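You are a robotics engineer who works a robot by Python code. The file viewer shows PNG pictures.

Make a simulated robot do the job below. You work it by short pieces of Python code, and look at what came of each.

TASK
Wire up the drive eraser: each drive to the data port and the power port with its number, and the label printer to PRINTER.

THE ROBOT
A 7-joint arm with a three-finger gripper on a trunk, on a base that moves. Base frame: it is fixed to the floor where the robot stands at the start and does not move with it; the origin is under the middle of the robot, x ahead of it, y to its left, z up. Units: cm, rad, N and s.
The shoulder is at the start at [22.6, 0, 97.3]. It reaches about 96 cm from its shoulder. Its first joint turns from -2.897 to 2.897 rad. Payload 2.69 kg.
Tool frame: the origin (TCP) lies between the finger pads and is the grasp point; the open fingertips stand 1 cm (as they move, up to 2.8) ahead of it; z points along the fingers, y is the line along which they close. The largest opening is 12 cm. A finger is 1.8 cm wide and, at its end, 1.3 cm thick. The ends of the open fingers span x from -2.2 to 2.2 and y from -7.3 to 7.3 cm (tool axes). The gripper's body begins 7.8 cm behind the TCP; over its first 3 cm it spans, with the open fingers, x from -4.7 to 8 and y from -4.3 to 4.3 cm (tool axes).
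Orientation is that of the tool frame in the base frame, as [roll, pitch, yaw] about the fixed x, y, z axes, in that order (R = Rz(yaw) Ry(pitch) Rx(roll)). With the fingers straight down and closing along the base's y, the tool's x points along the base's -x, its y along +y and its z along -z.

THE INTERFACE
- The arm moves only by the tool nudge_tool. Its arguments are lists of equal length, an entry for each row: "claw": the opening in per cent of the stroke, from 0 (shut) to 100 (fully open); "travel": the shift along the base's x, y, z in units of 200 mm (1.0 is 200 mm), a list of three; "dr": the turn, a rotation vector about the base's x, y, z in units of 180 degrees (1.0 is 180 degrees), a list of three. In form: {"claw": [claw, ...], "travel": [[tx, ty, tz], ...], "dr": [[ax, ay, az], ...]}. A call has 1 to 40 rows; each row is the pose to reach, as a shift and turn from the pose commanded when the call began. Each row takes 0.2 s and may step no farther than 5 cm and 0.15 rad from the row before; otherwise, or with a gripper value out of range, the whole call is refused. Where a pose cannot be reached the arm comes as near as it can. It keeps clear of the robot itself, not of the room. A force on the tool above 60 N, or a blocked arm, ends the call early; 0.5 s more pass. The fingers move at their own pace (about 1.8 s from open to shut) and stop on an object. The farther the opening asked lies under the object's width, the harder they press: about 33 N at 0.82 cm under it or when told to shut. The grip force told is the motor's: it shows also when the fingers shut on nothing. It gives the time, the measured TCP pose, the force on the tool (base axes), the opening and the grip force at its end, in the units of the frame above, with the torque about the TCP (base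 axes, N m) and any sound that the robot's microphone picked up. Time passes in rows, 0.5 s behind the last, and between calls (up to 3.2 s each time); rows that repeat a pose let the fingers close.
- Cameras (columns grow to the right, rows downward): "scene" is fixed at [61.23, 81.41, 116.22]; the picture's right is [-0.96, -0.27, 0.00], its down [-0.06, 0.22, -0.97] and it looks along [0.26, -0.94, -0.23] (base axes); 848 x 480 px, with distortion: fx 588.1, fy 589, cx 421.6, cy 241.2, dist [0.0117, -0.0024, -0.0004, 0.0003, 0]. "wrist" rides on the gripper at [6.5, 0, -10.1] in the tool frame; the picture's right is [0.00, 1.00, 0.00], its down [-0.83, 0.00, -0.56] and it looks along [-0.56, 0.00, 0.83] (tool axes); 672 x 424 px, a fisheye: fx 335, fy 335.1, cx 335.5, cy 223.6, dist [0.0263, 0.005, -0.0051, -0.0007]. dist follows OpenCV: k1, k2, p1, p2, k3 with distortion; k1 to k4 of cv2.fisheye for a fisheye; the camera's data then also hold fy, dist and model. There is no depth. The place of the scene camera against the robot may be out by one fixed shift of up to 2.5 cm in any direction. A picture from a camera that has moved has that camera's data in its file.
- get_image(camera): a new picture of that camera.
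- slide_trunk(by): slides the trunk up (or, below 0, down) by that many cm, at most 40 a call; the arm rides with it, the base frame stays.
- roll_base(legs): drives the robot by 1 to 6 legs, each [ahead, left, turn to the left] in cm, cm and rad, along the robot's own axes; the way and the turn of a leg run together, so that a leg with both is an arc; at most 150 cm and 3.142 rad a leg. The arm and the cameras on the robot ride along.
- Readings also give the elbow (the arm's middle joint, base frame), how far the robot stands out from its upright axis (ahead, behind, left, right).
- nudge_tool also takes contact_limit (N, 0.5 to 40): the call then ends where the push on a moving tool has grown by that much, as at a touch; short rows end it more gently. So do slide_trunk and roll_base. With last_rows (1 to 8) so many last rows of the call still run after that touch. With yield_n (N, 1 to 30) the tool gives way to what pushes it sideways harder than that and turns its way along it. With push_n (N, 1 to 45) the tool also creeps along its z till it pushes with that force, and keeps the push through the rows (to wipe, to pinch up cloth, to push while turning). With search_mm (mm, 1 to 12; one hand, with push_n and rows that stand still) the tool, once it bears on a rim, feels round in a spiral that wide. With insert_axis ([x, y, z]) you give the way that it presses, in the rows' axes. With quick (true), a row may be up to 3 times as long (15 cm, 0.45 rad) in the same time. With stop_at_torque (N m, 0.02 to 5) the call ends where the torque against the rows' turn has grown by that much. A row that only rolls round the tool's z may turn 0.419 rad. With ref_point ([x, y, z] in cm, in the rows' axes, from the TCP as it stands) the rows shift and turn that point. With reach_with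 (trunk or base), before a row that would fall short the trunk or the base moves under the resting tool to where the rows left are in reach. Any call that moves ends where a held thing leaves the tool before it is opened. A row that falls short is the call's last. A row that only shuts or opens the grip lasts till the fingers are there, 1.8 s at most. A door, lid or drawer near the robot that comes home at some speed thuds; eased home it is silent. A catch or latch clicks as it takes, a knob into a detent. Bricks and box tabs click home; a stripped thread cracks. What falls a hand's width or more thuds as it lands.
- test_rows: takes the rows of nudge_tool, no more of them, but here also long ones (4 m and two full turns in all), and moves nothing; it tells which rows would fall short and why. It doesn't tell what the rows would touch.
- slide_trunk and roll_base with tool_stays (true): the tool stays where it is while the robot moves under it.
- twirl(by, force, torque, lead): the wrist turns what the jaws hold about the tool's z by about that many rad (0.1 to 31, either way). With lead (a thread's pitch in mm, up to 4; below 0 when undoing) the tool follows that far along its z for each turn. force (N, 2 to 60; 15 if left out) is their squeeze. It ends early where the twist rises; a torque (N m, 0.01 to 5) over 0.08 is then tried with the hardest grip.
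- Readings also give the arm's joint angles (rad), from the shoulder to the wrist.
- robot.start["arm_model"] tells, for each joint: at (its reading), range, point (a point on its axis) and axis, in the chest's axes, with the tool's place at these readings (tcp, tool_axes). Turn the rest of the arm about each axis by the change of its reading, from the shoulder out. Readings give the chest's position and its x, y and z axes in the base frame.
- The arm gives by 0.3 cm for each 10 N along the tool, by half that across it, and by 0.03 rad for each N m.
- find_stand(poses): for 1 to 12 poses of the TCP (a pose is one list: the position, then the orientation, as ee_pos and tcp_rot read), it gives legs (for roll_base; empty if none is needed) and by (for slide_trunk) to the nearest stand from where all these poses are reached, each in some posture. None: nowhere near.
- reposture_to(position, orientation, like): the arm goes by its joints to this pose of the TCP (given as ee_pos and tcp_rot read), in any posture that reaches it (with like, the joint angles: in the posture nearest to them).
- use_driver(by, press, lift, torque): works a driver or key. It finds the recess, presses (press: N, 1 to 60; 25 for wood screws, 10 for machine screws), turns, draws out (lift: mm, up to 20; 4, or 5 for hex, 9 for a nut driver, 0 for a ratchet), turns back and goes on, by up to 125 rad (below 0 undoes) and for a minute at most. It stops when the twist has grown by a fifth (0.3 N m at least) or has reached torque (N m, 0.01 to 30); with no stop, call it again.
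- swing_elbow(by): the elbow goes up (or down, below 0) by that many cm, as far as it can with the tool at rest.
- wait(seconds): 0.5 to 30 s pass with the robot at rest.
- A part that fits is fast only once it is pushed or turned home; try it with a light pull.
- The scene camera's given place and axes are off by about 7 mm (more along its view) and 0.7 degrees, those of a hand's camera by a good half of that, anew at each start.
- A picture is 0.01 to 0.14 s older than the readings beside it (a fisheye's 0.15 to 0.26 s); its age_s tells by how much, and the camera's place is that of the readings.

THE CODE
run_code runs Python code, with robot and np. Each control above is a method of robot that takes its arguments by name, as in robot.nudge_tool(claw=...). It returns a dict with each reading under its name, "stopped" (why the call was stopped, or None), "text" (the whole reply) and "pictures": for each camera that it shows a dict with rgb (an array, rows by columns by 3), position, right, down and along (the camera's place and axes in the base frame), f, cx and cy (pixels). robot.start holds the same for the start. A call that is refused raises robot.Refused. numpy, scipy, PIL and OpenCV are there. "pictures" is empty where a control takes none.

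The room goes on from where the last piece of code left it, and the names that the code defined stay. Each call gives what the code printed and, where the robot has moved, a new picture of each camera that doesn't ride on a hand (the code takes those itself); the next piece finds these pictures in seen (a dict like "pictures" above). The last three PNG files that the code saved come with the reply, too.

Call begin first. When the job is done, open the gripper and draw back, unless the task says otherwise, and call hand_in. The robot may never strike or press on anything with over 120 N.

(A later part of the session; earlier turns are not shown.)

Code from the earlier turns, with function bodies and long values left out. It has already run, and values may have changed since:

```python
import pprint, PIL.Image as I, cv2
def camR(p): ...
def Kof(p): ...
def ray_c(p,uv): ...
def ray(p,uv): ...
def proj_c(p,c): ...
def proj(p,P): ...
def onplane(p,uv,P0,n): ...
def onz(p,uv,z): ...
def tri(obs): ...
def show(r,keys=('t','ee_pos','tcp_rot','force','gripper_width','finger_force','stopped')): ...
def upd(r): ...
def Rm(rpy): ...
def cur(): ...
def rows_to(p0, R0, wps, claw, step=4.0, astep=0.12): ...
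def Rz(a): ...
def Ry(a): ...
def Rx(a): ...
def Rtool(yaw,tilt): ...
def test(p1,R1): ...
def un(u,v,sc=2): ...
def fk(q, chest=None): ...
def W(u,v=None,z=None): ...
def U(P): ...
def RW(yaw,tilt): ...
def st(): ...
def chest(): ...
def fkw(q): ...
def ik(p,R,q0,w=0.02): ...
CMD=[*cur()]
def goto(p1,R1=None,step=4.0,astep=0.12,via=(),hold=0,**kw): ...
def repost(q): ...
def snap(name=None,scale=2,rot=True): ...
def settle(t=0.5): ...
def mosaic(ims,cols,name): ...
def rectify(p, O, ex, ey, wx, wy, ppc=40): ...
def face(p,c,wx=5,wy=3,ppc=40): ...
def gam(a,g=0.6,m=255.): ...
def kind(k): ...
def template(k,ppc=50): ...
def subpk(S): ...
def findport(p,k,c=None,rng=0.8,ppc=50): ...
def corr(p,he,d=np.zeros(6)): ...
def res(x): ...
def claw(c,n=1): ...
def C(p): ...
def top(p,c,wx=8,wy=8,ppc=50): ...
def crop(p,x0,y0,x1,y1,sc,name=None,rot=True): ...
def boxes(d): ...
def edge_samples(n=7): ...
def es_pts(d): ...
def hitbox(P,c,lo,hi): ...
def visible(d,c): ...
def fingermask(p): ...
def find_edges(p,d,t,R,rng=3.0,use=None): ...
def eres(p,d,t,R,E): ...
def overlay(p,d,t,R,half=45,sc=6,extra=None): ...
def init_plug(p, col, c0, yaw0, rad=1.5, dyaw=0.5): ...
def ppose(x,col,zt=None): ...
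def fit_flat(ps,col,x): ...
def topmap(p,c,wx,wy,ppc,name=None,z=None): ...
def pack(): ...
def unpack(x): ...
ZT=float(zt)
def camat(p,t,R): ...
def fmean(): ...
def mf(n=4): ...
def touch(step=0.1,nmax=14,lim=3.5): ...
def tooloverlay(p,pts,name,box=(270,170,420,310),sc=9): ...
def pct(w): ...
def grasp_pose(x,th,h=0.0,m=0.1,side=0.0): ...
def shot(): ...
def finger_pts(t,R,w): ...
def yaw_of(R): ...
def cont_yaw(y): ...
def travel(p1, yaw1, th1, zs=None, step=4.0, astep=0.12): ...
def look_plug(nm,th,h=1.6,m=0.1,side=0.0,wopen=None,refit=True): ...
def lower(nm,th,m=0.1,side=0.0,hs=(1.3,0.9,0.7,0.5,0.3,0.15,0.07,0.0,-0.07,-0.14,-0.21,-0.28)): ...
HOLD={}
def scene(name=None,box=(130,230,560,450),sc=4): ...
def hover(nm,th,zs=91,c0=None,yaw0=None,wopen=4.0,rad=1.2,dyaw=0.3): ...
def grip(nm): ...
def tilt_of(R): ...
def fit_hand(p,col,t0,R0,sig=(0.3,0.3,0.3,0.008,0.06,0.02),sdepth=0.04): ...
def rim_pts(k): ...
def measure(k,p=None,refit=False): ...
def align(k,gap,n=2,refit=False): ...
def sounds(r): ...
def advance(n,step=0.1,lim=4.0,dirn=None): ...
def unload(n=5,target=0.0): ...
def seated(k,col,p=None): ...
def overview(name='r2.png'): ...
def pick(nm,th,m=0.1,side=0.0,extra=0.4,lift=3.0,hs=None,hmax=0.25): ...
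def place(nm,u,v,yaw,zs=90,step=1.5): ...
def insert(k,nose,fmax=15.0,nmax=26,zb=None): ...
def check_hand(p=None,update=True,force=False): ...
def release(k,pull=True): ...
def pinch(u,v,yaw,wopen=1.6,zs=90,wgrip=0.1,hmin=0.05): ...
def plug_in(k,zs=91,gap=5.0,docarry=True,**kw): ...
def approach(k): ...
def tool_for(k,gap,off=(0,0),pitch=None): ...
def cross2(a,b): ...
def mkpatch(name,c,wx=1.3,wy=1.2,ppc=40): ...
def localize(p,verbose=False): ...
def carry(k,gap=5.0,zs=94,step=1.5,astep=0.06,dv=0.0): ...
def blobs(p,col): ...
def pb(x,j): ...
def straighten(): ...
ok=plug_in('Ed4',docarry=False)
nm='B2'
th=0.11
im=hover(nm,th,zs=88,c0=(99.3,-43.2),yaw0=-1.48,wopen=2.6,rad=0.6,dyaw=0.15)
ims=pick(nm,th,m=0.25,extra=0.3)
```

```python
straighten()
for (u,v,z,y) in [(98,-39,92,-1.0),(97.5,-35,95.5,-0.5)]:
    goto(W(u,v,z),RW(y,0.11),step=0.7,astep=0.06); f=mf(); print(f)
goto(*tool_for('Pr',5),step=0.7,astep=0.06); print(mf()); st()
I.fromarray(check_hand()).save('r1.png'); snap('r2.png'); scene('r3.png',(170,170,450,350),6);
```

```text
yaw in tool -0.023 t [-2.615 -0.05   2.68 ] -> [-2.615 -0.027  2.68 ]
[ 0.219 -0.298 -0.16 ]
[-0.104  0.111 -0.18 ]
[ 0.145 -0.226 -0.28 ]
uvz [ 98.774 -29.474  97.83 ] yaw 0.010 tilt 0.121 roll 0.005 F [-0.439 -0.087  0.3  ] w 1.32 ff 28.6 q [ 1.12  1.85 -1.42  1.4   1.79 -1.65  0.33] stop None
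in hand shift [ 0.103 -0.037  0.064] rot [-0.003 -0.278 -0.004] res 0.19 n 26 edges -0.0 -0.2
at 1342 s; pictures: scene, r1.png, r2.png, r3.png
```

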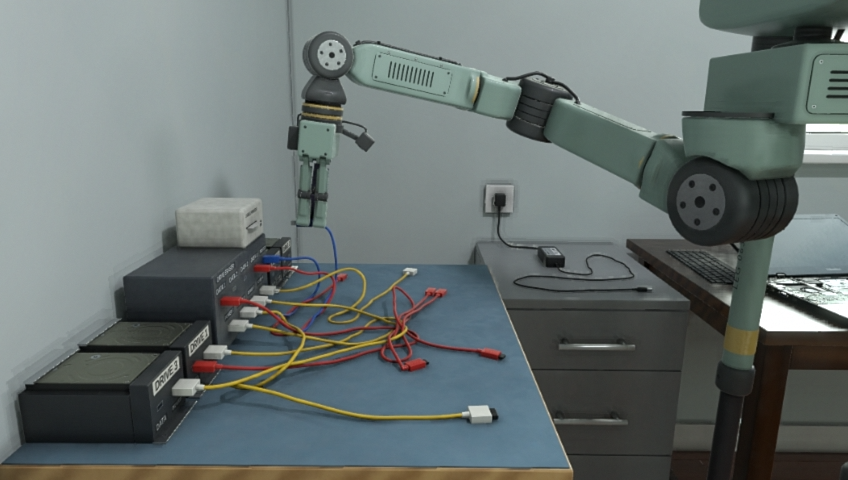

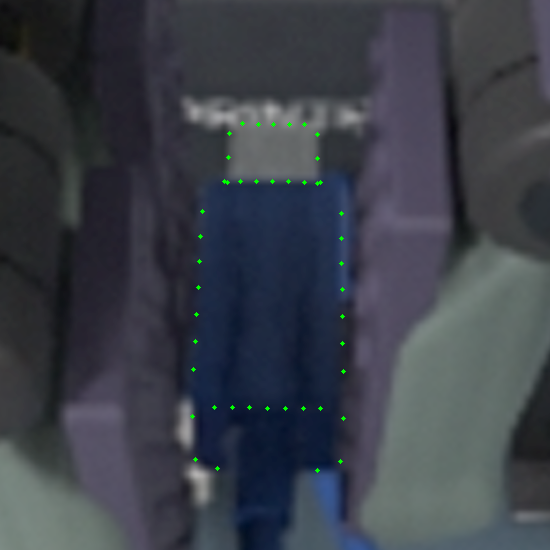

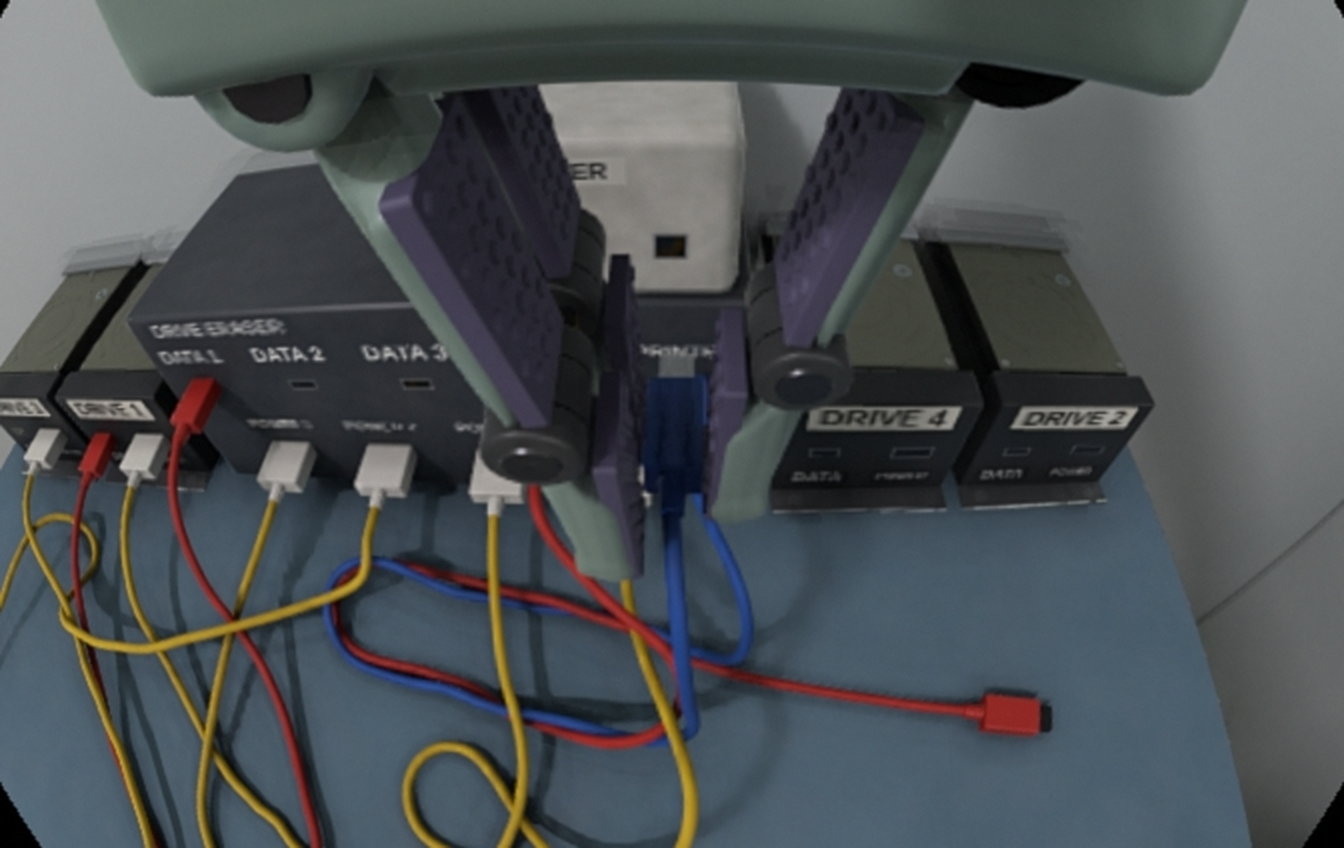

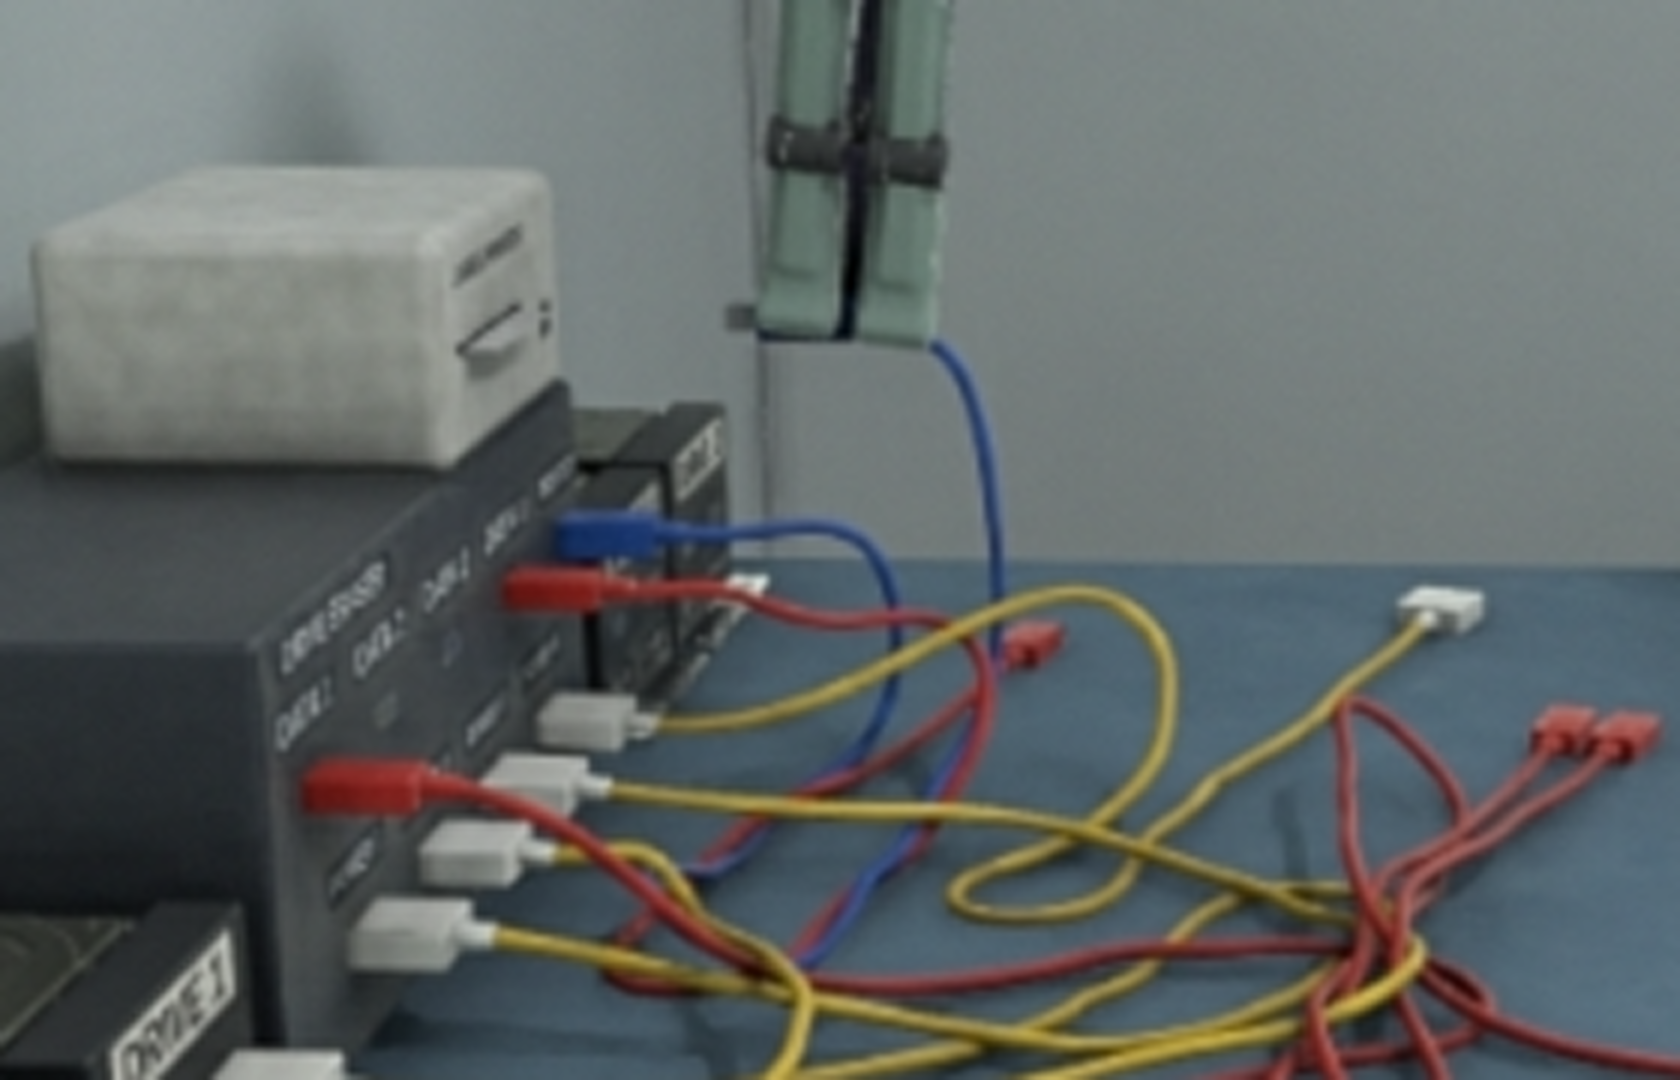

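```python
ok=plug_in('Pr',docarry=False,fmax=16); scene('r2.png',(170,170,450,350),6);
```

```text
in hand shift [ 0.072 -0.04   0.036] rot [-0.002 -0.158  0.005] res 0.30 n 23 edges 0.0 -0.2 
in hand shift [ 0.007 -0.023  0.007] rot [-0.002 -0.012 -0.02 ] res 0.16 n 20 edges -0.0 -0.3 
  loc Ed2 Ed3 D4p Pr d [-0.073  0.022 -0.084] res 2.1
  nose-port [-1.37  -0.223 -0.185] ang [ 0.005 -0.008  0.005] tool-cmd [ 0.212 -0.253 -0.213]
  loc Ed2 Ed3 Pr d [-0.027  0.022  0.018] res 0.5
  nose-port [-0.926  0.04  -0.038] ang [-0.001  0.001 -0.002] tool-cmd [ 0.287 -0.204 -0.249]
  loc Ed2 Ed3 D4p d [-0.096 -0.048 -0.009] res 1.7
  nose-port [-0.453 -0.012  0.075] ang [-0.002  0.003 -0.004] tool-cmd [ 0.193 -0.197 -0.161]
  loc Ed2 Ed3 d [-0.066  0.024 -0.038] res 1.0
  nose-port [-0.242  0.006  0.055] ang [-0.003  0.002 -0.002] tool-cmd [ 0.157 -0.176 -0.096]
0.01:(-0.1 0.2 -0.5) 0.01:(0.1 -0.2 -0.5) 0.01:(0.1 0.1 -0.2) 0.18:(-0.6 0.2 0.0) 0.22:(-1.9 0.1 -2.1) 0.28:(-3.0 1.6 -1.0) 0.30:(-3.3 0.5 -1.0) 0.32:(-3.7 0.5 -1.2) 0.41:(-5.7 0.1 0.8) 0.43:(-6.3 0.5 0.5) 0.54:(-7.6 0.6 0.6) 0.58:(-8.9 0.3 0.8) 0.52:(-9.4 0.3 -0.9) 0.65:(-11.3 0.1 0.8) 0.69:(-11.9 0.5 -1.2) 0.84:(-9.2 0.5 0.3) 0.90:(-9.2 0.4 0.4) 1.06:(-9.2 2.1 0.5)['heard: snap'] 1.07:(-10.0 0.9 0.8) 1.09:(-12.8 0.8 0.7)
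SNAP
  loc Ed2 tEd3 tEd4 tP2 d [ 0.005 -0.055 -0.085] res 0.6
  nose-port [ 1.055  0.015 -0.179] ang [ 0.006  0.009 -0.   ] tool-cmd [-0.129 -0.257 -0.091]
unloaded [0.082 0.185 0.17 ]
pull [ 2.617 -0.591  0.01 ] moved 0.00 []
re-pressed [-5.933  1.051 -0.03 ] unloaded [-3.023  0.432  0.05 ]
uvz [102.575 -29.031 100.84 ] yaw 0.003 tilt 0.115 roll 0.005 F [-1.727  0.887  0.4  ] w 1.8 ff 0.0 q [ 0.97  1.88 -1.44  1.16  1.78 -1.7   0.25] stop None
  loc  d [0. 0. 0.] res -1.0
Pr body front vs face (u,v) [ 0.068 -0.014] n 33
at 1401 s; pictures: scene, r1.png, r2.png
```

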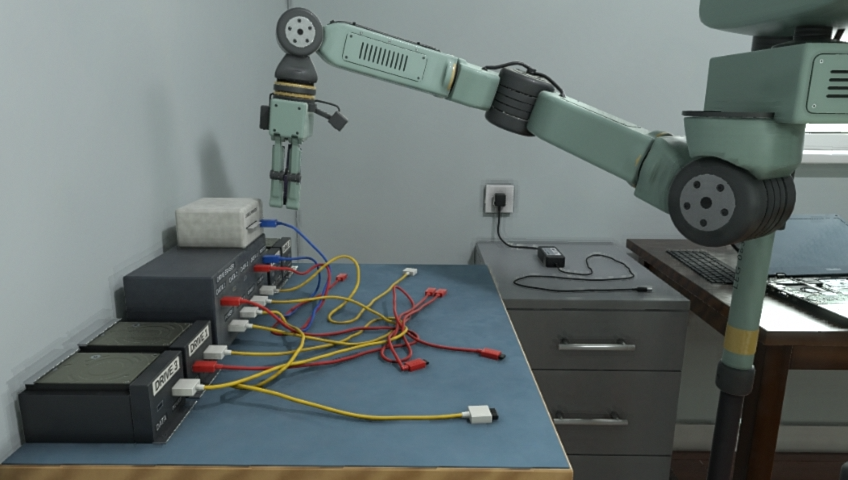

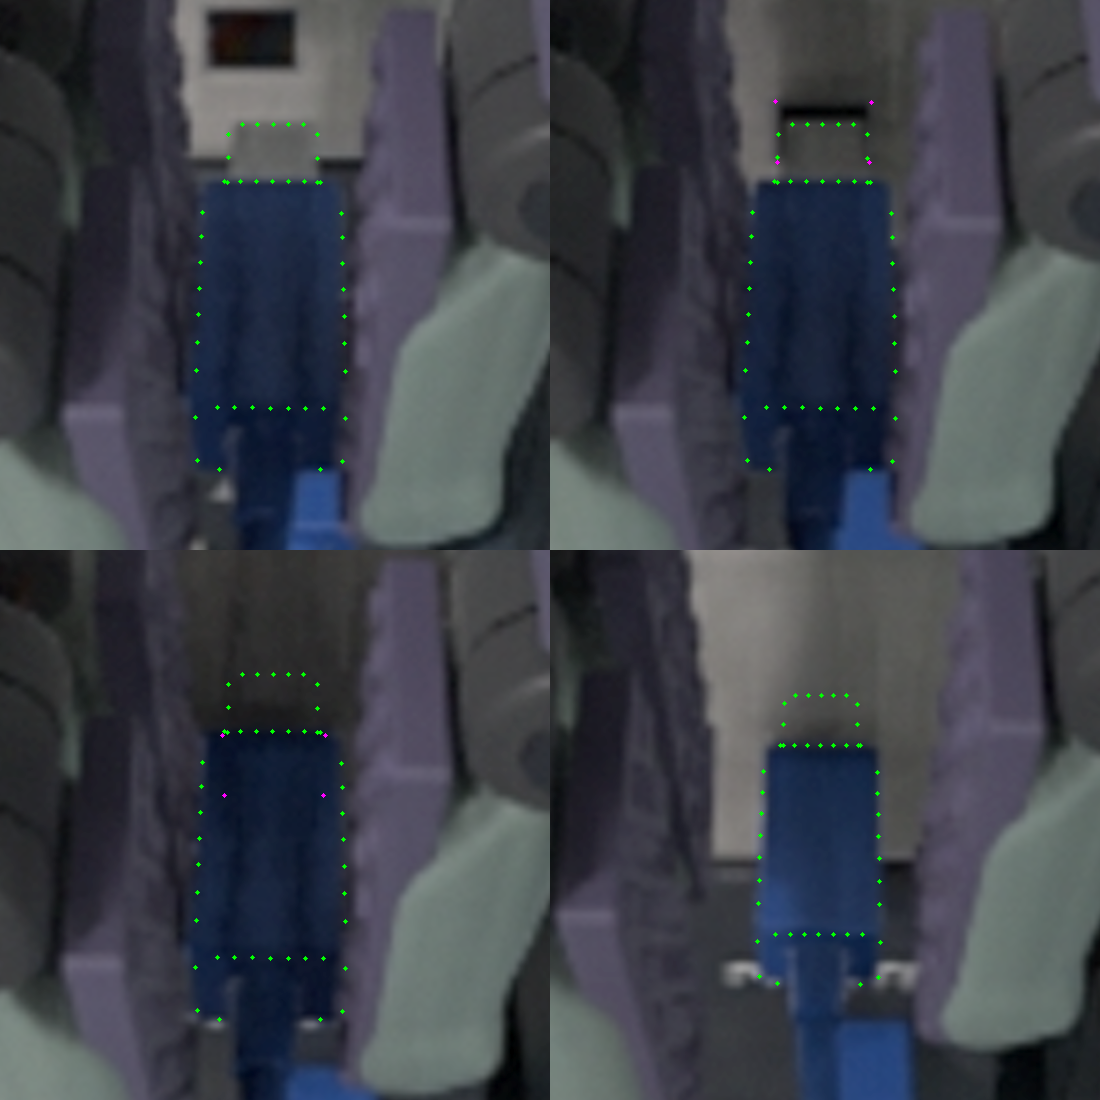

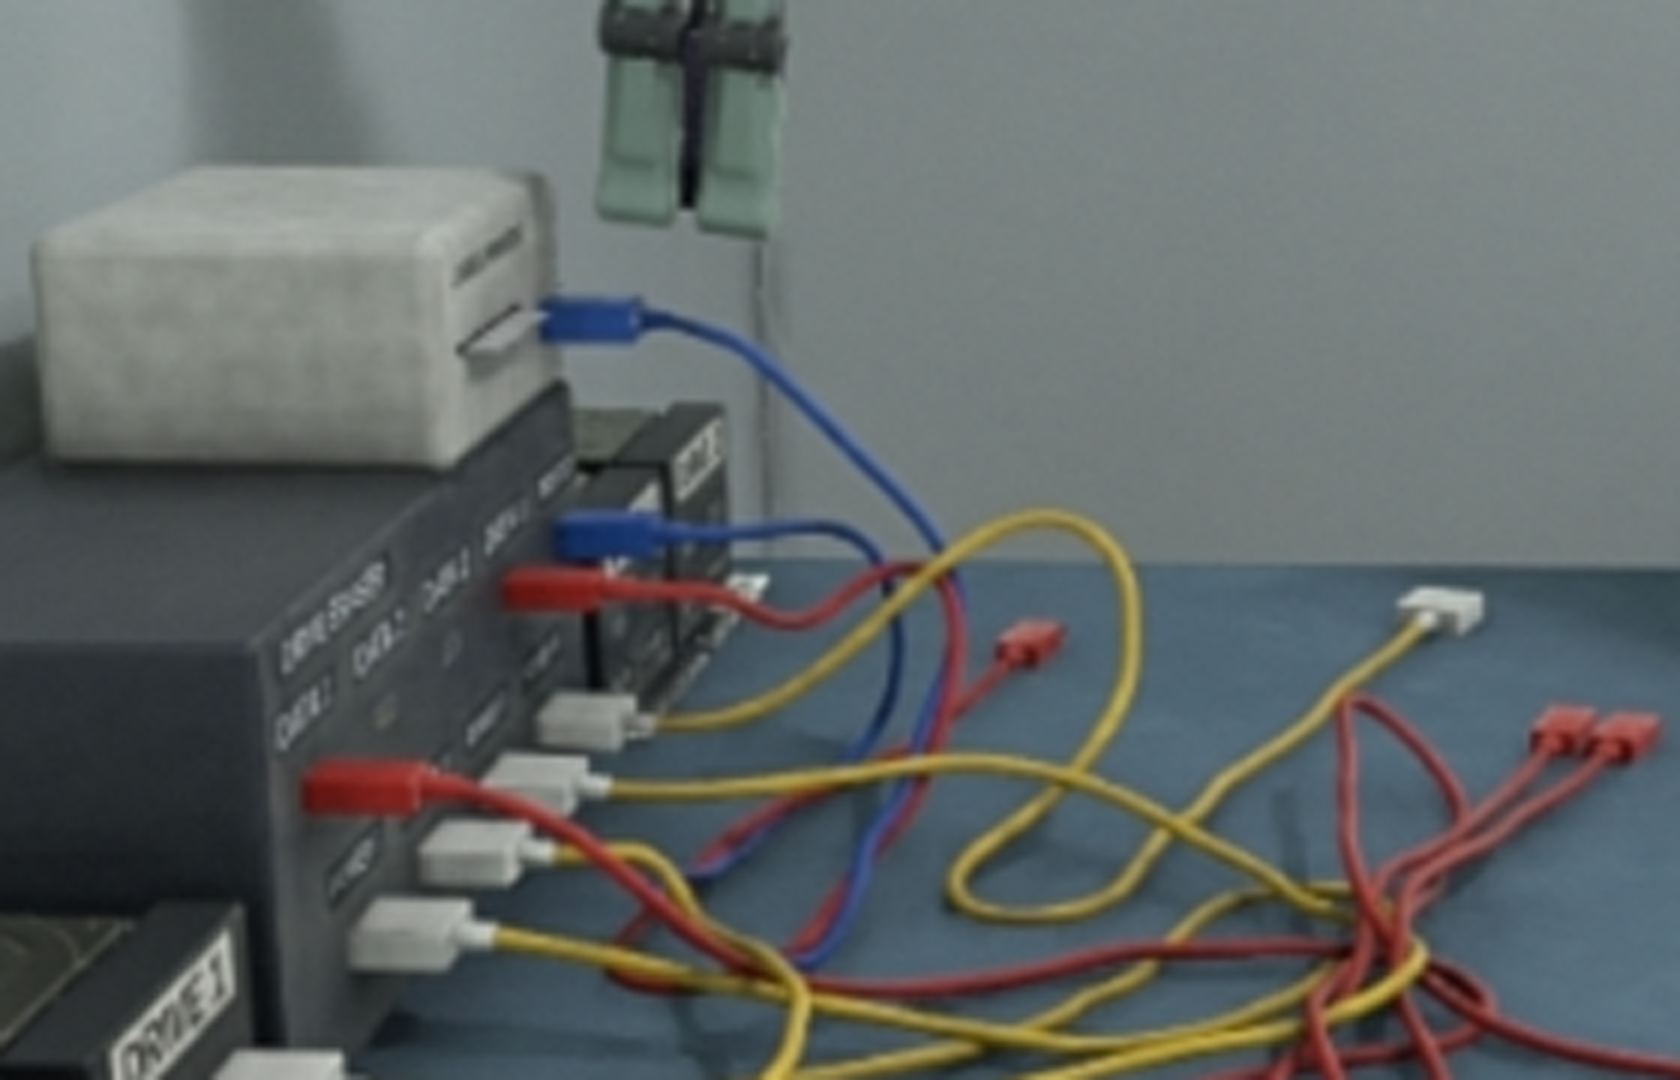

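```python
CMD[0]=CMD[0]+W(0.1,-0.15,-0.05)
goto(CMD[0]+W(-4,0,1))
nm='Rd1'; th=0.07
travel(W(96,-42,99),-1.78,th,zs=100)
im=hover(nm,th,zs=92,c0=(96,-42.4),yaw0=-1.78,wopen=3.0,rad=1.0,dyaw=0.25); I.fromarray(im).save('r1.png')
ims=pick(nm,th,m=0.1,extra=0.35); mosaic(ims,2,'r2.png')
```

```text
Rd1 guess [ 95.752 -43.569  -1.78 ] init [ 95.901 -43.633  -1.79 ] 0.91 fit [ 95.875 -43.613  -1.802] res 0.18 n 40
Rd1 was [ 95.875 -43.613  -1.802] now [ 95.794 -43.573  -1.808] res 0.37 n 37
uvz [ 96.776 -41.223  86.8  ] yaw -1.800 tilt 0.071 roll 0.005 F [0.228 0.456 0.1  ] w 3.03 ff 0.1 q [ 1.15  1.8  -1.7   1.26  1.76 -1.54  1.9 ] stop None
touch at h=0.00 [-0.074 -0.27   1.8  ]
Rd1 was [ 95.794 -43.573  -1.808] now [ 95.814 -43.715  -1.809] res 0.13 n 39
uvz [ 96.769 -41.211  84.88 ] yaw -1.810 tilt 0.072 roll 0.009 F [ 0.929 -0.772  2.3  ] w 1.39 ff 30.9 q [ 1.16  1.79 -1.73  1.27  1.76 -1.5   1.91] stop None
gripped [ 95.797 -43.811  -1.807] f [ 0.902 -0.568  2.72 ] in tool [-2.514 -0.056  2.603] res 0.15 n 29
uvz [ 96.696 -41.212  88.02 ] yaw -1.810 tilt 0.072 roll 0.007 F [-1.167 -0.096 -0.7  ] w 1.39 ff 30.6 q [ 1.16  1.82 -1.69  1.25  1.78 -1.55  1.9 ] stop None
in hand shift [-0.017  0.007 -0.03 ] rot [ 0.001  0.038 -0.006] res 0.23 n 34 edges 0.0 0.0
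at 1431 s; pictures: scene, r1.png, r2.png
```

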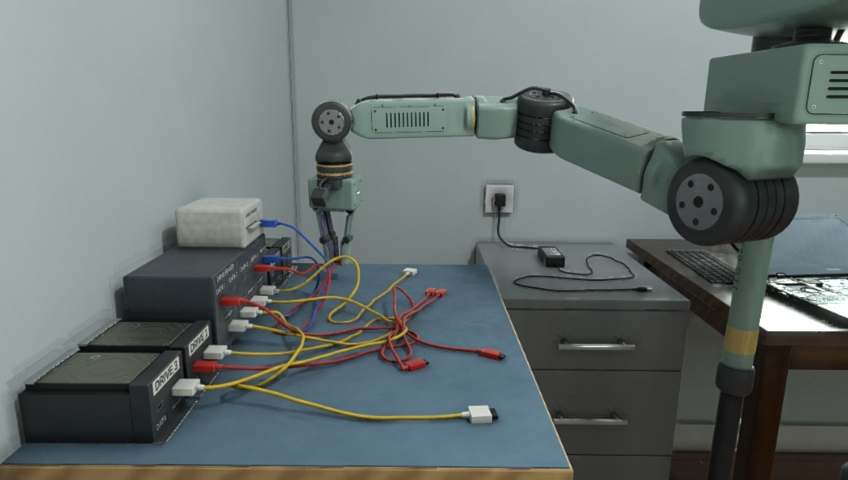

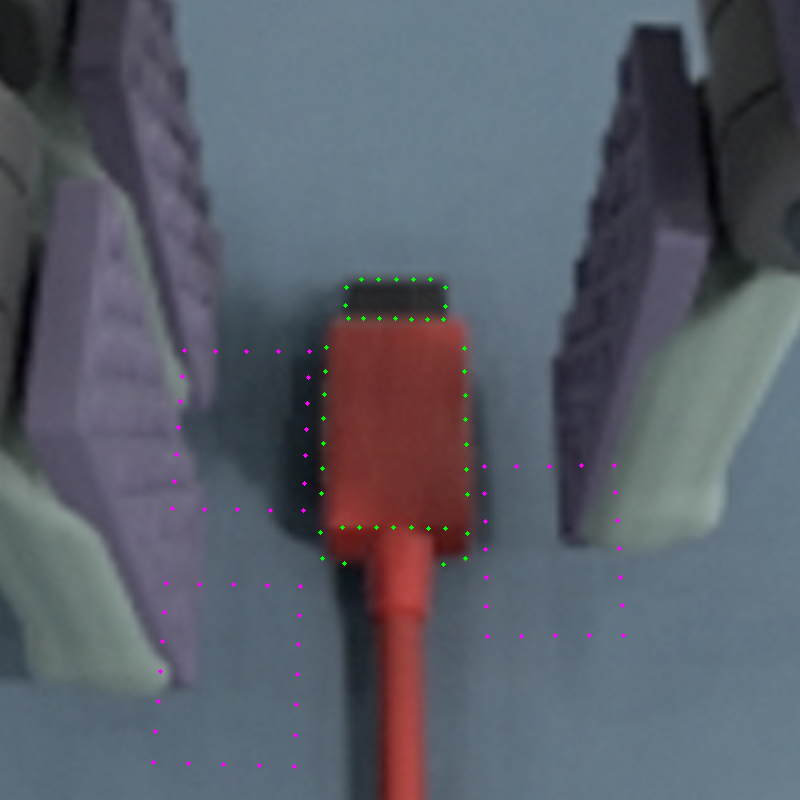

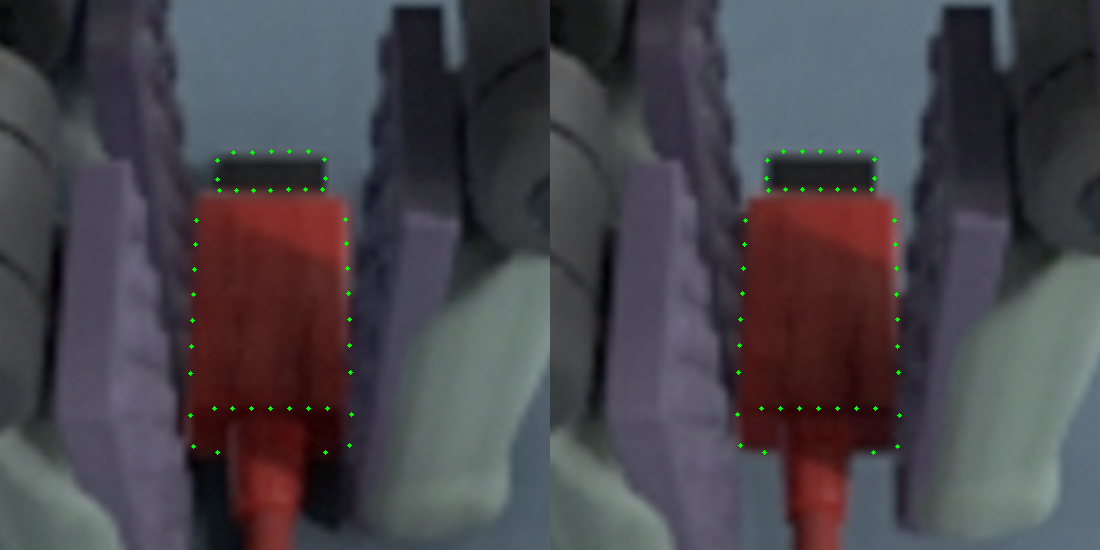

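```python
straighten()
carry('D4d',gap=3.5,zs=88.5,step=0.8,dv=-4.0); I.fromarray(check_hand()).save('r1.png'); print(mf()); snap('r2.png');
```

```text
yaw in tool -0.004 t [-2.514 -0.049  2.603] -> [-2.514 -0.046  2.603]
uvz [100.568 -39.523  88.47 ] yaw 0.000 tilt 0.077 roll 0.004 F [-0.342 -0.114 -0.3  ] w 1.39 ff 30.8 q [ 1.1   1.74 -1.58  1.15  1.72 -1.56  0.07] stop None
F [-0.049 -0.028 -0.48 ]
uvz [100.612 -35.419  87.5  ] yaw 0.002 tilt 0.076 roll 0.004 F [1.316 0.262 0.1  ] w 1.39 ff 31.0 q [ 1.1   1.72 -1.58  1.26  1.71 -1.53  0.18] stop None
in hand shift [-0.022 -0.028 -0.015] rot [ 0.001  0.035 -0.011] res 0.31 n 31 edges 0.2 -0.1 
[ 0.078 -0.322 -0.04 ]
at 1444 s; pictures: scene, r1.png, r2.png
```

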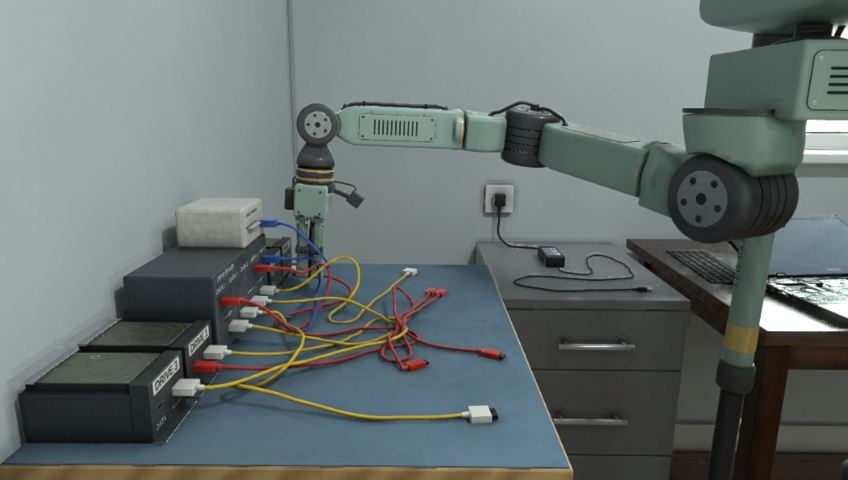

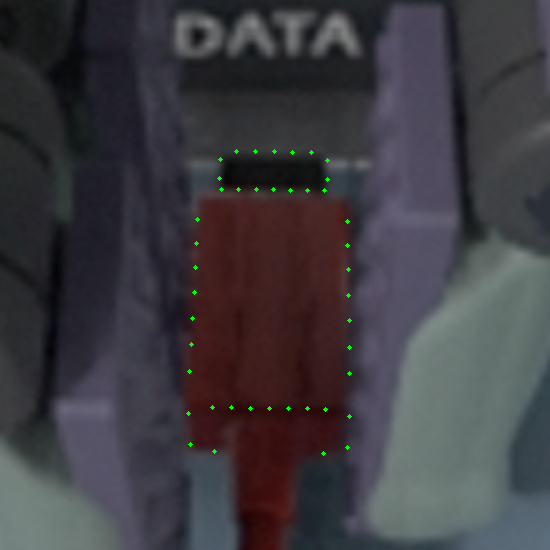

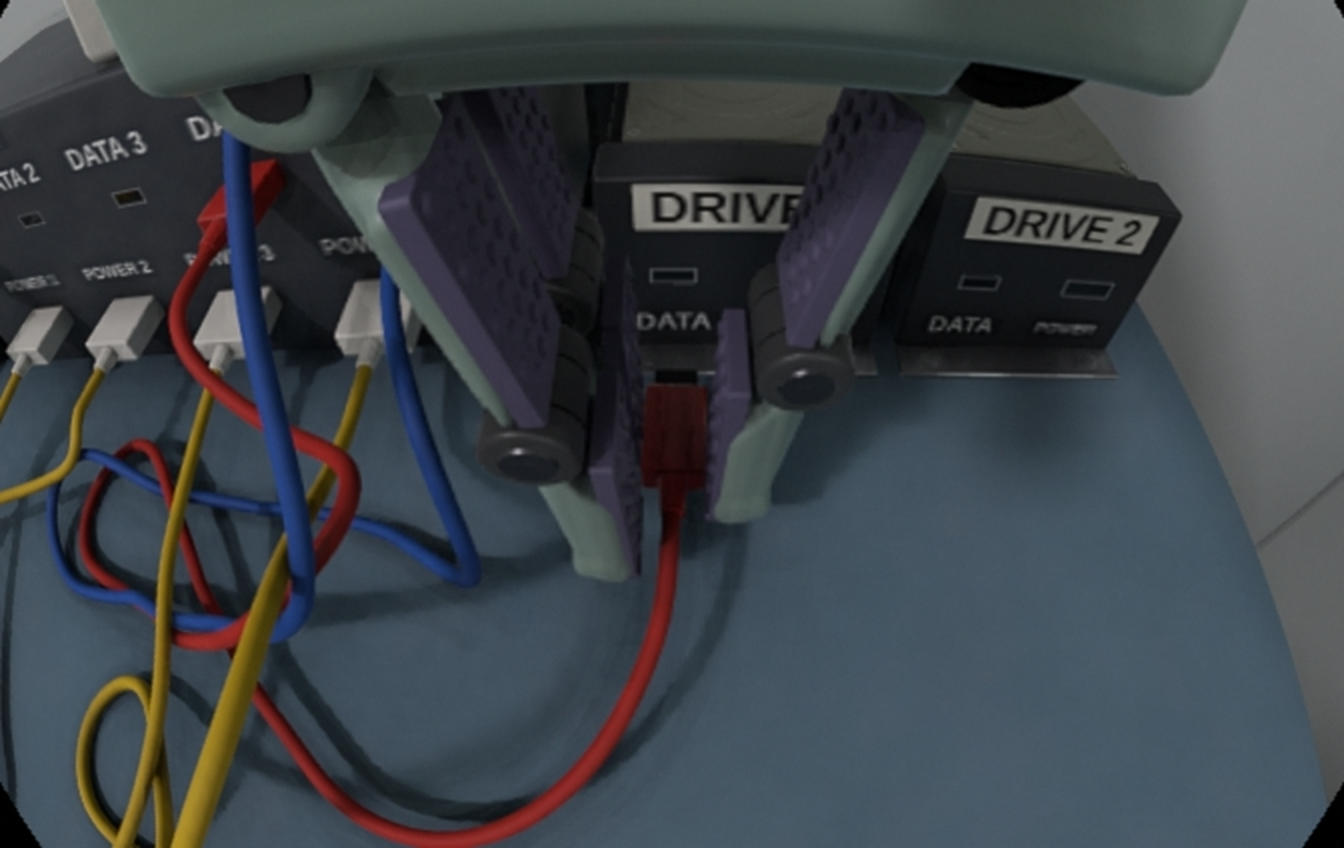

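```python
straighten()
ok=plug_in('D4d',docarry=False)
if ok:
    goto(CMD[0]+W(-3,-4,2))
    nm='Yd2'; th=0.07
    im=hover(nm,th,zs=94,wopen=4.0); I.fromarray(im).save('r2.png')
    ims=pick(nm,th,m=0.08,extra=0.4); mosaic(ims,2,'r3.png')
```

```text
yaw in tool -0.012 t [-2.514 -0.074  2.603] -> [-2.514 -0.062  2.603]
in hand shift [-0.021 -0.008 -0.017] rot [ 0.     0.034 -0.006] res 0.31 n 31 edges 0.2 -0.0 
in hand shift [ 0.006 -0.005  0.005] rot [-0.002  0.005 -0.005] res 0.11 n 30 edges 0.2 -0.1 
  loc Ed3 D4d D2d D2p tEd3 tEd4 tD4d tD2d tD2p d [ 0.104 -0.024  0.006] res 1.2
  nose-port [-1.477 -0.063 -0.069] ang [ 0.005 -0.006 -0.004] tool-cmd [ 0.11  -0.063 -0.087]
  loc Ed3 D4d D2d D2p tEd3 tEd4 tD4d tD2d tD2p d [-0.117 -0.037 -0.012] res 1.1
  nose-port [-0.938  0.018  0.065] ang [-0.002  0.002  0.002] tool-cmd [ 0.177 -0.047 -0.016]
  loc Ed3 D2d D2p tEd3 tEd4 tD4d tD2d tD2p d [-0.152 -0.028  0.03 ] res 1.3
  nose-port [-0.317  0.014 -0.116] ang [-0.002  0.001  0.003] tool-cmd [ 0.212 -0.038 -0.128]
  loc Ed3 D2d D2p tEd3 tEd4 tD4d tD2d tD2p d [-0.141  0.049 -0.054] res 1.5
  nose-port [-0.226  0.029  0.093] ang [0.007 0.002 0.003] tool-cmd [ 0.191 -0.036 -0.029]
-0.02:(-0.0 0.0 -0.2) -0.02:(-0.1 -0.2 -0.0) 0.02:(0.2 -0.2 -0.1) 0.05:(-0.3 0.3 -0.9) 0.22:(-1.4 -0.1 -0.4) 0.27:(-2.5 -0.2 -0.3) 0.23:(-3.5 0.1 -0.2) 0.24:(-5.1 -1.2 -0.3) 0.26:(-6.8 0.2 0.0) 0.47:(-8.9 0.7 -0.1) 0.52:(-7.8 1.1 -0.3) 0.51:(-9.1 1.0 -0.2) 0.45:(-11.0 1.2 0.0) 0.45:(-11.1 1.5 0.0) 0.67:(-9.0 0.9 -0.5)['heard: snap'] 0.70:(-8.8 -0.5 1.4) 0.84:(-9.3 0.9 -0.0) 0.85:(-10.1 0.7 -0.3) 0.86:(-12.2 -0.7 -0.3)
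SNAP
  loc D2d D2p tEd4 tD4d tD2d tD2p d [-0.032 -0.051  0.016] res 1.3
  nose-port [ 0.842 -0.011 -0.107] ang [ 0.006  0.011 -0.004] tool-cmd [-0.24  -0.124 -0.086]
unloaded [-0.605 -0.508 -0.25 ]
pull [ 2.196 -1.637 -0.82 ] moved -0.01 []
re-pressed [-11.479  -1.414   0.08 ] unloaded [-1.014 -0.563 -0.47 ]
uvz [103.01  -35.442  90.47 ] yaw 0.009 tilt 0.074 roll 0.008 F [ 0.596 -0.474 -0.2  ] w 2.0 ff 0.1 q [ 1.    1.76 -1.57  1.11  1.74 -1.58  0.12] stop None
  loc Ed2 Ed3 D2d D2p tD4d tD2d tD2p d [-0.096  0.027 -0.047] res 1.9
D4d body front vs face (u,v) [-0.007 -0.018] n 26
Yd2 guess [ 82.978 -48.098  -1.912] init [ 82.796 -47.489  -1.892] 0.92 fit [ 82.806 -47.439  -1.909] res 0.31 n 44
Yd2 was [ 82.806 -47.439  -1.909] now [ 82.795 -47.426  -1.905] res 0.36 n 44
uvz [ 83.961 -45.133  86.84 ] yaw -1.911 tilt 0.076 roll 0.008 F [ 0.079  0.289 -1.   ] w 4.02 ff 0.0 q [ 1.53  1.84 -1.65  1.64  1.76 -1.5   2.02] stop None
touch at h=0.00 [0.096 1.715 1.59 ]
Yd2 was [ 82.795 -47.426  -1.905] now [ 82.859 -47.447  -1.904] res 0.30 n 44
uvz [ 83.967 -45.114  85.06 ] yaw -1.903 tilt 0.079 roll 0.007 F [ 0.456 -0.228  0.2  ] w 2.21 ff 30.4 q [ 1.53  1.81 -1.67  1.65  1.74 -1.48  2.02] stop None
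gripped [ 82.82  -47.535  -1.925] f [ 0.043  0.082 -0.06 ] in tool [-2.485 -0.07   2.559] res 0.25 n 36
uvz [ 83.982 -45.097  88.06 ] yaw -1.902 tilt 0.076 roll 0.008 F [ 0.368  0.21  -0.6  ] w 2.21 ff 30.6 q [ 1.53  1.86 -1.63  1.63  1.78 -1.52  2.  ] stop None
in hand shift [-0.029  0.001 -0.007] rot [0.001 0.042 0.002] res 0.23 n 32 edges 0.0 0.0
at 1528 s; pictures: scene, r1.png, r2.png, r3.png
```

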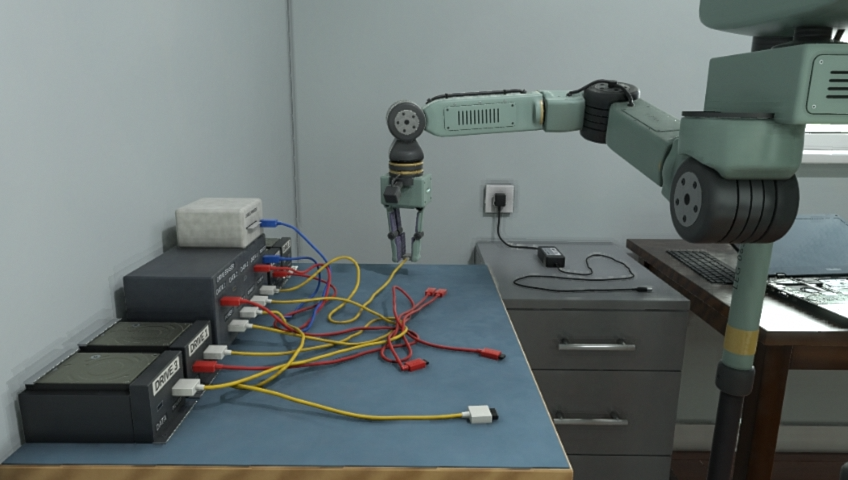

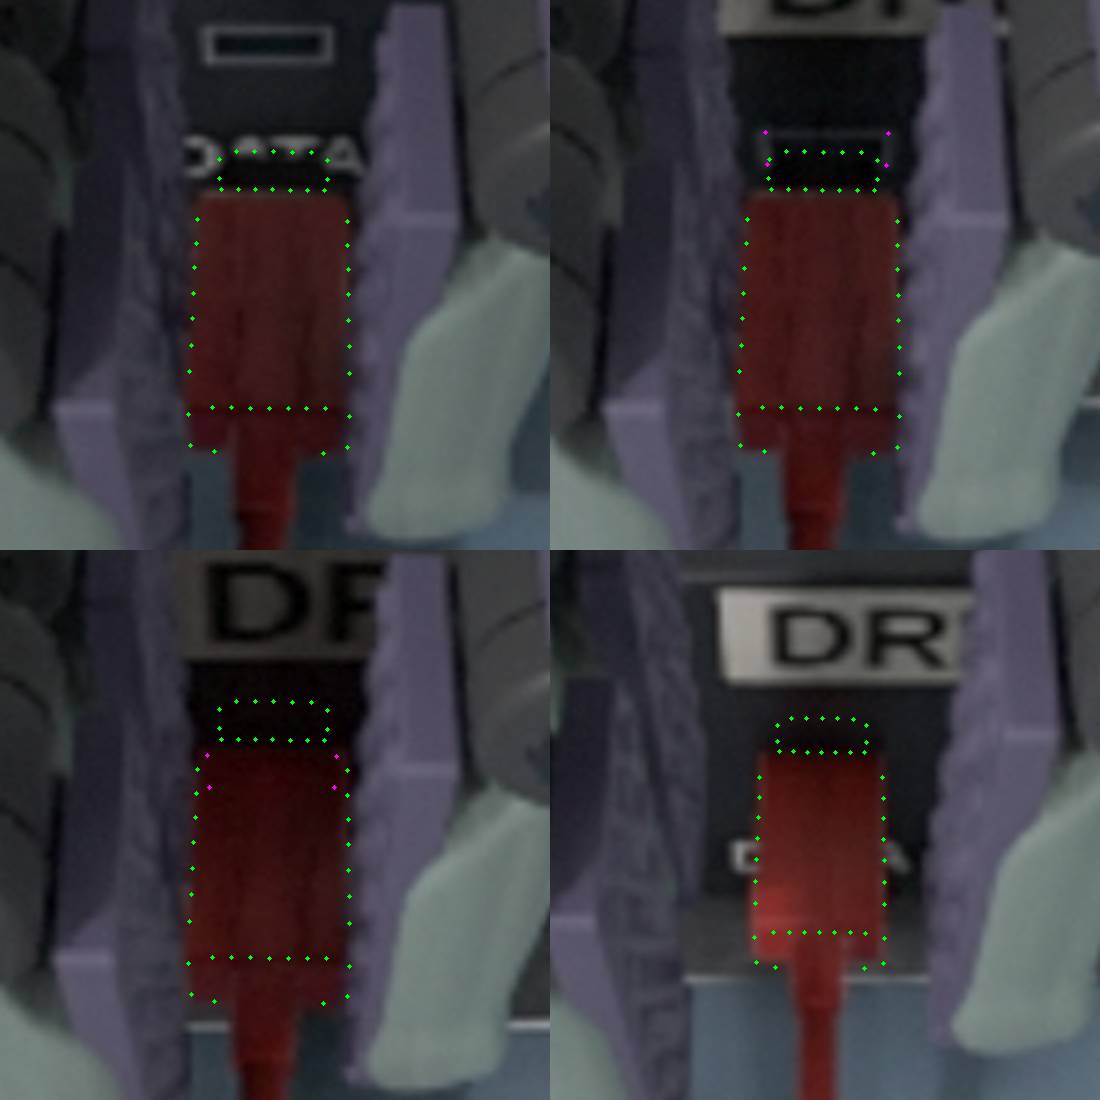

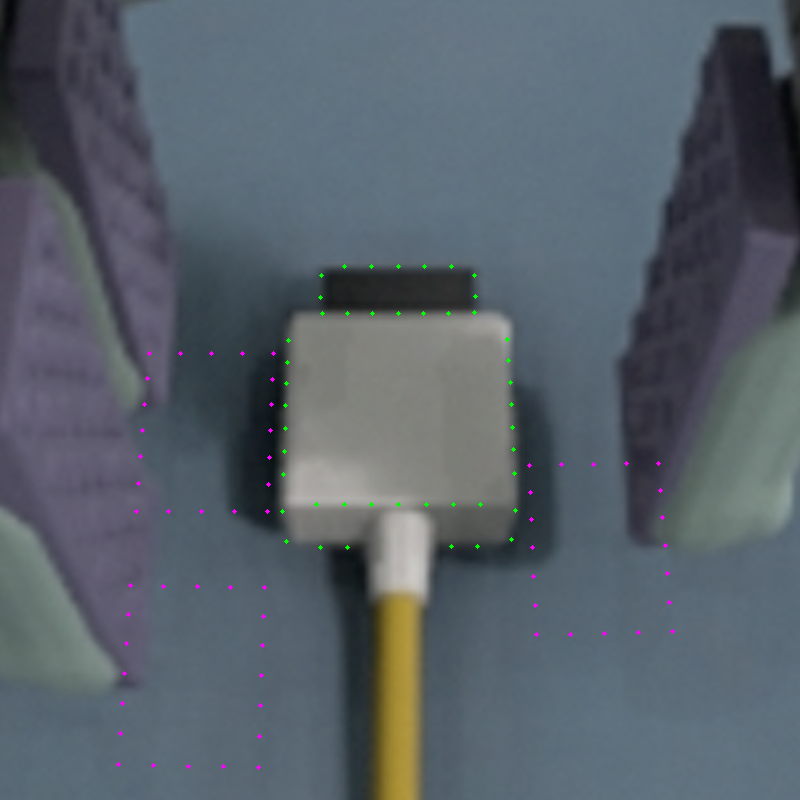

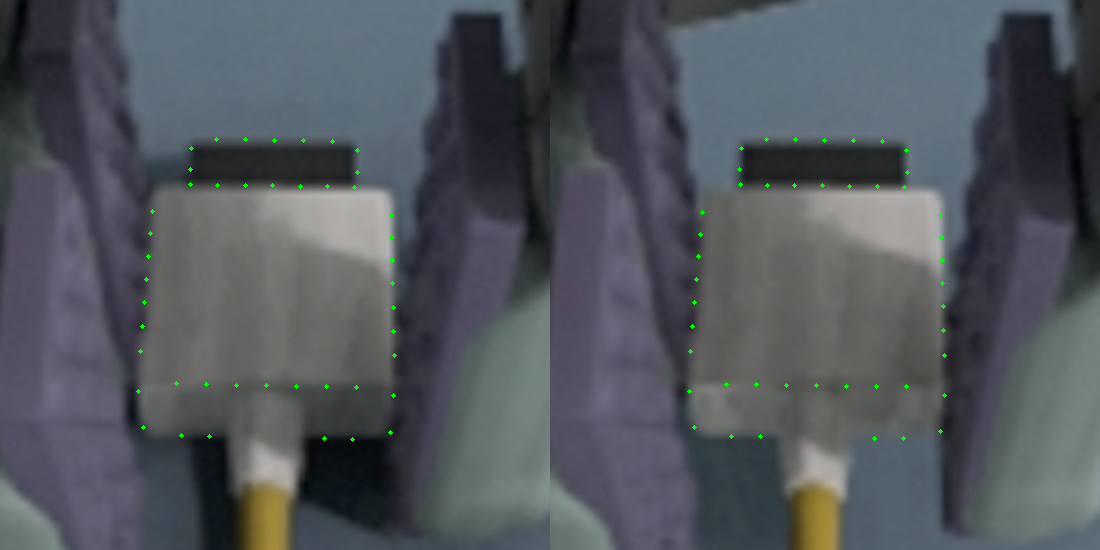

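```python
straighten()
carry('D4p',gap=4.5,zs=89,step=0.9,dv=-1.5)
ok=plug_in('D4p',docarry=False)
if ok:
    goto(CMD[0]+W(-2,0,6)); OV=overview('r2.png')
```

```text
yaw in tool -0.020 t [-2.485 -0.069  2.559] -> [-2.485 -0.049  2.559]
uvz [ 99.525 -40.761  89.02 ] yaw 0.007 tilt 0.088 roll 0.006 F [ 0.333 -0.298  0.2  ] w 2.21 ff 30.4 q [ 1.14  1.73 -1.55  1.17  1.71 -1.57  0.05] stop None
F [-0.219  0.07  -0.25 ]
uvz [ 99.581 -39.419  87.44 ] yaw 0.009 tilt 0.078 roll 0.007 F [-0.21   0.368 -0.2  ] w 2.21 ff 30.0 q [ 1.14  1.7  -1.56  1.22  1.68 -1.55  0.09] stop None
in hand shift [-0.022 -0.017  0.003] rot [ 0.004  0.054 -0.015] res 0.28 n 29 edges 0.4 0.3 
in hand shift [-0.032 -0.024  0.012] rot [ 0.003  0.061 -0.015] res 0.26 n 31 edges 0.4 0.3 
  loc Ed3 D4p D2p tEd4 tD4p tD2p d [-0.074 -0.017  0.039] res 0.8
  nose-port [-1.426 -0.056  0.07 ] ang [ 0.009 -0.01   0.001] tool-cmd [ 0.151 -0.08   0.037]
  loc D2p tEd4 tD4p tD2p d [-0.107 -0.149 -0.072] res 0.7
  nose-port [-1.002 -0.044 -0.103] ang [-0.004  0.006  0.001] tool-cmd [ 0.163 -0.119 -0.045]
  loc D2p tEd4 tEpr tD4p tD2d tD2p d [ 0.019 -0.191  0.022] res 0.5
  nose-port [-0.368  0.062 -0.017] ang [ 0.004 -0.002  0.001] tool-cmd [ 0.14  -0.073 -0.07 ]
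  loc D2p tEd4 tEpr tD4p tD2d tD2p d [-0.153 -0.087 -0.081] res 0.5
  nose-port [-0.106 -0.058 -0.017] ang [-0.004 -0.004  0.001] tool-cmd [ 0.226 -0.126 -0.099]
0.01:(-0.2 0.2 0.0) 0.17:(-1.2 -0.3 -0.6) 0.17:(-0.8 -0.5 -0.7) 0.29:(-2.1 -0.1 0.1) 0.25:(-3.7 -0.4 -0.2) 0.27:(-5.6 -0.1 0.3) 0.29:(-6.3 -0.1 0.0) 0.37:(-7.0 0.6 -0.1) 0.41:(-8.5 0.4 0.4) 0.44:(-9.0 0.5 0.2) 0.57:(-10.8 1.2 0.3) 0.60:(-11.7 0.9 0.1) 0.76:(-9.1 1.0 -0.1) 0.77:(-9.0 -0.6 -0.3) 0.92:(-9.1 -0.5 -1.4)['heard: snap'] 0.94:(-9.5 0.5 -0.1) 0.95:(-12.6 0.8 0.0)
SNAP
  loc D2d D2p tEd4 tEpr tD4p tD2d tD2p d [-0.183 -0.086  0.042] res 0.8
  nose-port [ 0.841 -0.01  -0.04 ] ang [-0.004  0.012 -0.   ] tool-cmd [-0.15  -0.164  0.021]
unloaded [-0.681 -0.405 -0.49 ]
pull [ 2.059 -2.139  0.95 ] moved -0.02 []
re-pressed [-11.702  -0.409   1.6  ] unloaded [-0.805 -0.215 -0.2  ]
uvz [102.763 -39.345  90.69 ] yaw 0.022 tilt 0.077 roll -0.006 F [-0.018 -0.824 -0.6  ] w 2.81 ff 0.1 q [ 1.01  1.74 -1.54  1.02  1.69 -1.61  0.01] stop None
  loc D2p tEd4 tEpr tD4p tD2p d [-0.123 -0.034  0.024] res 0.7
D4p body front vs face (u,v) [0.03  0.006] n 31
at 1602 s; pictures: scene, r1.png, r2.png
```

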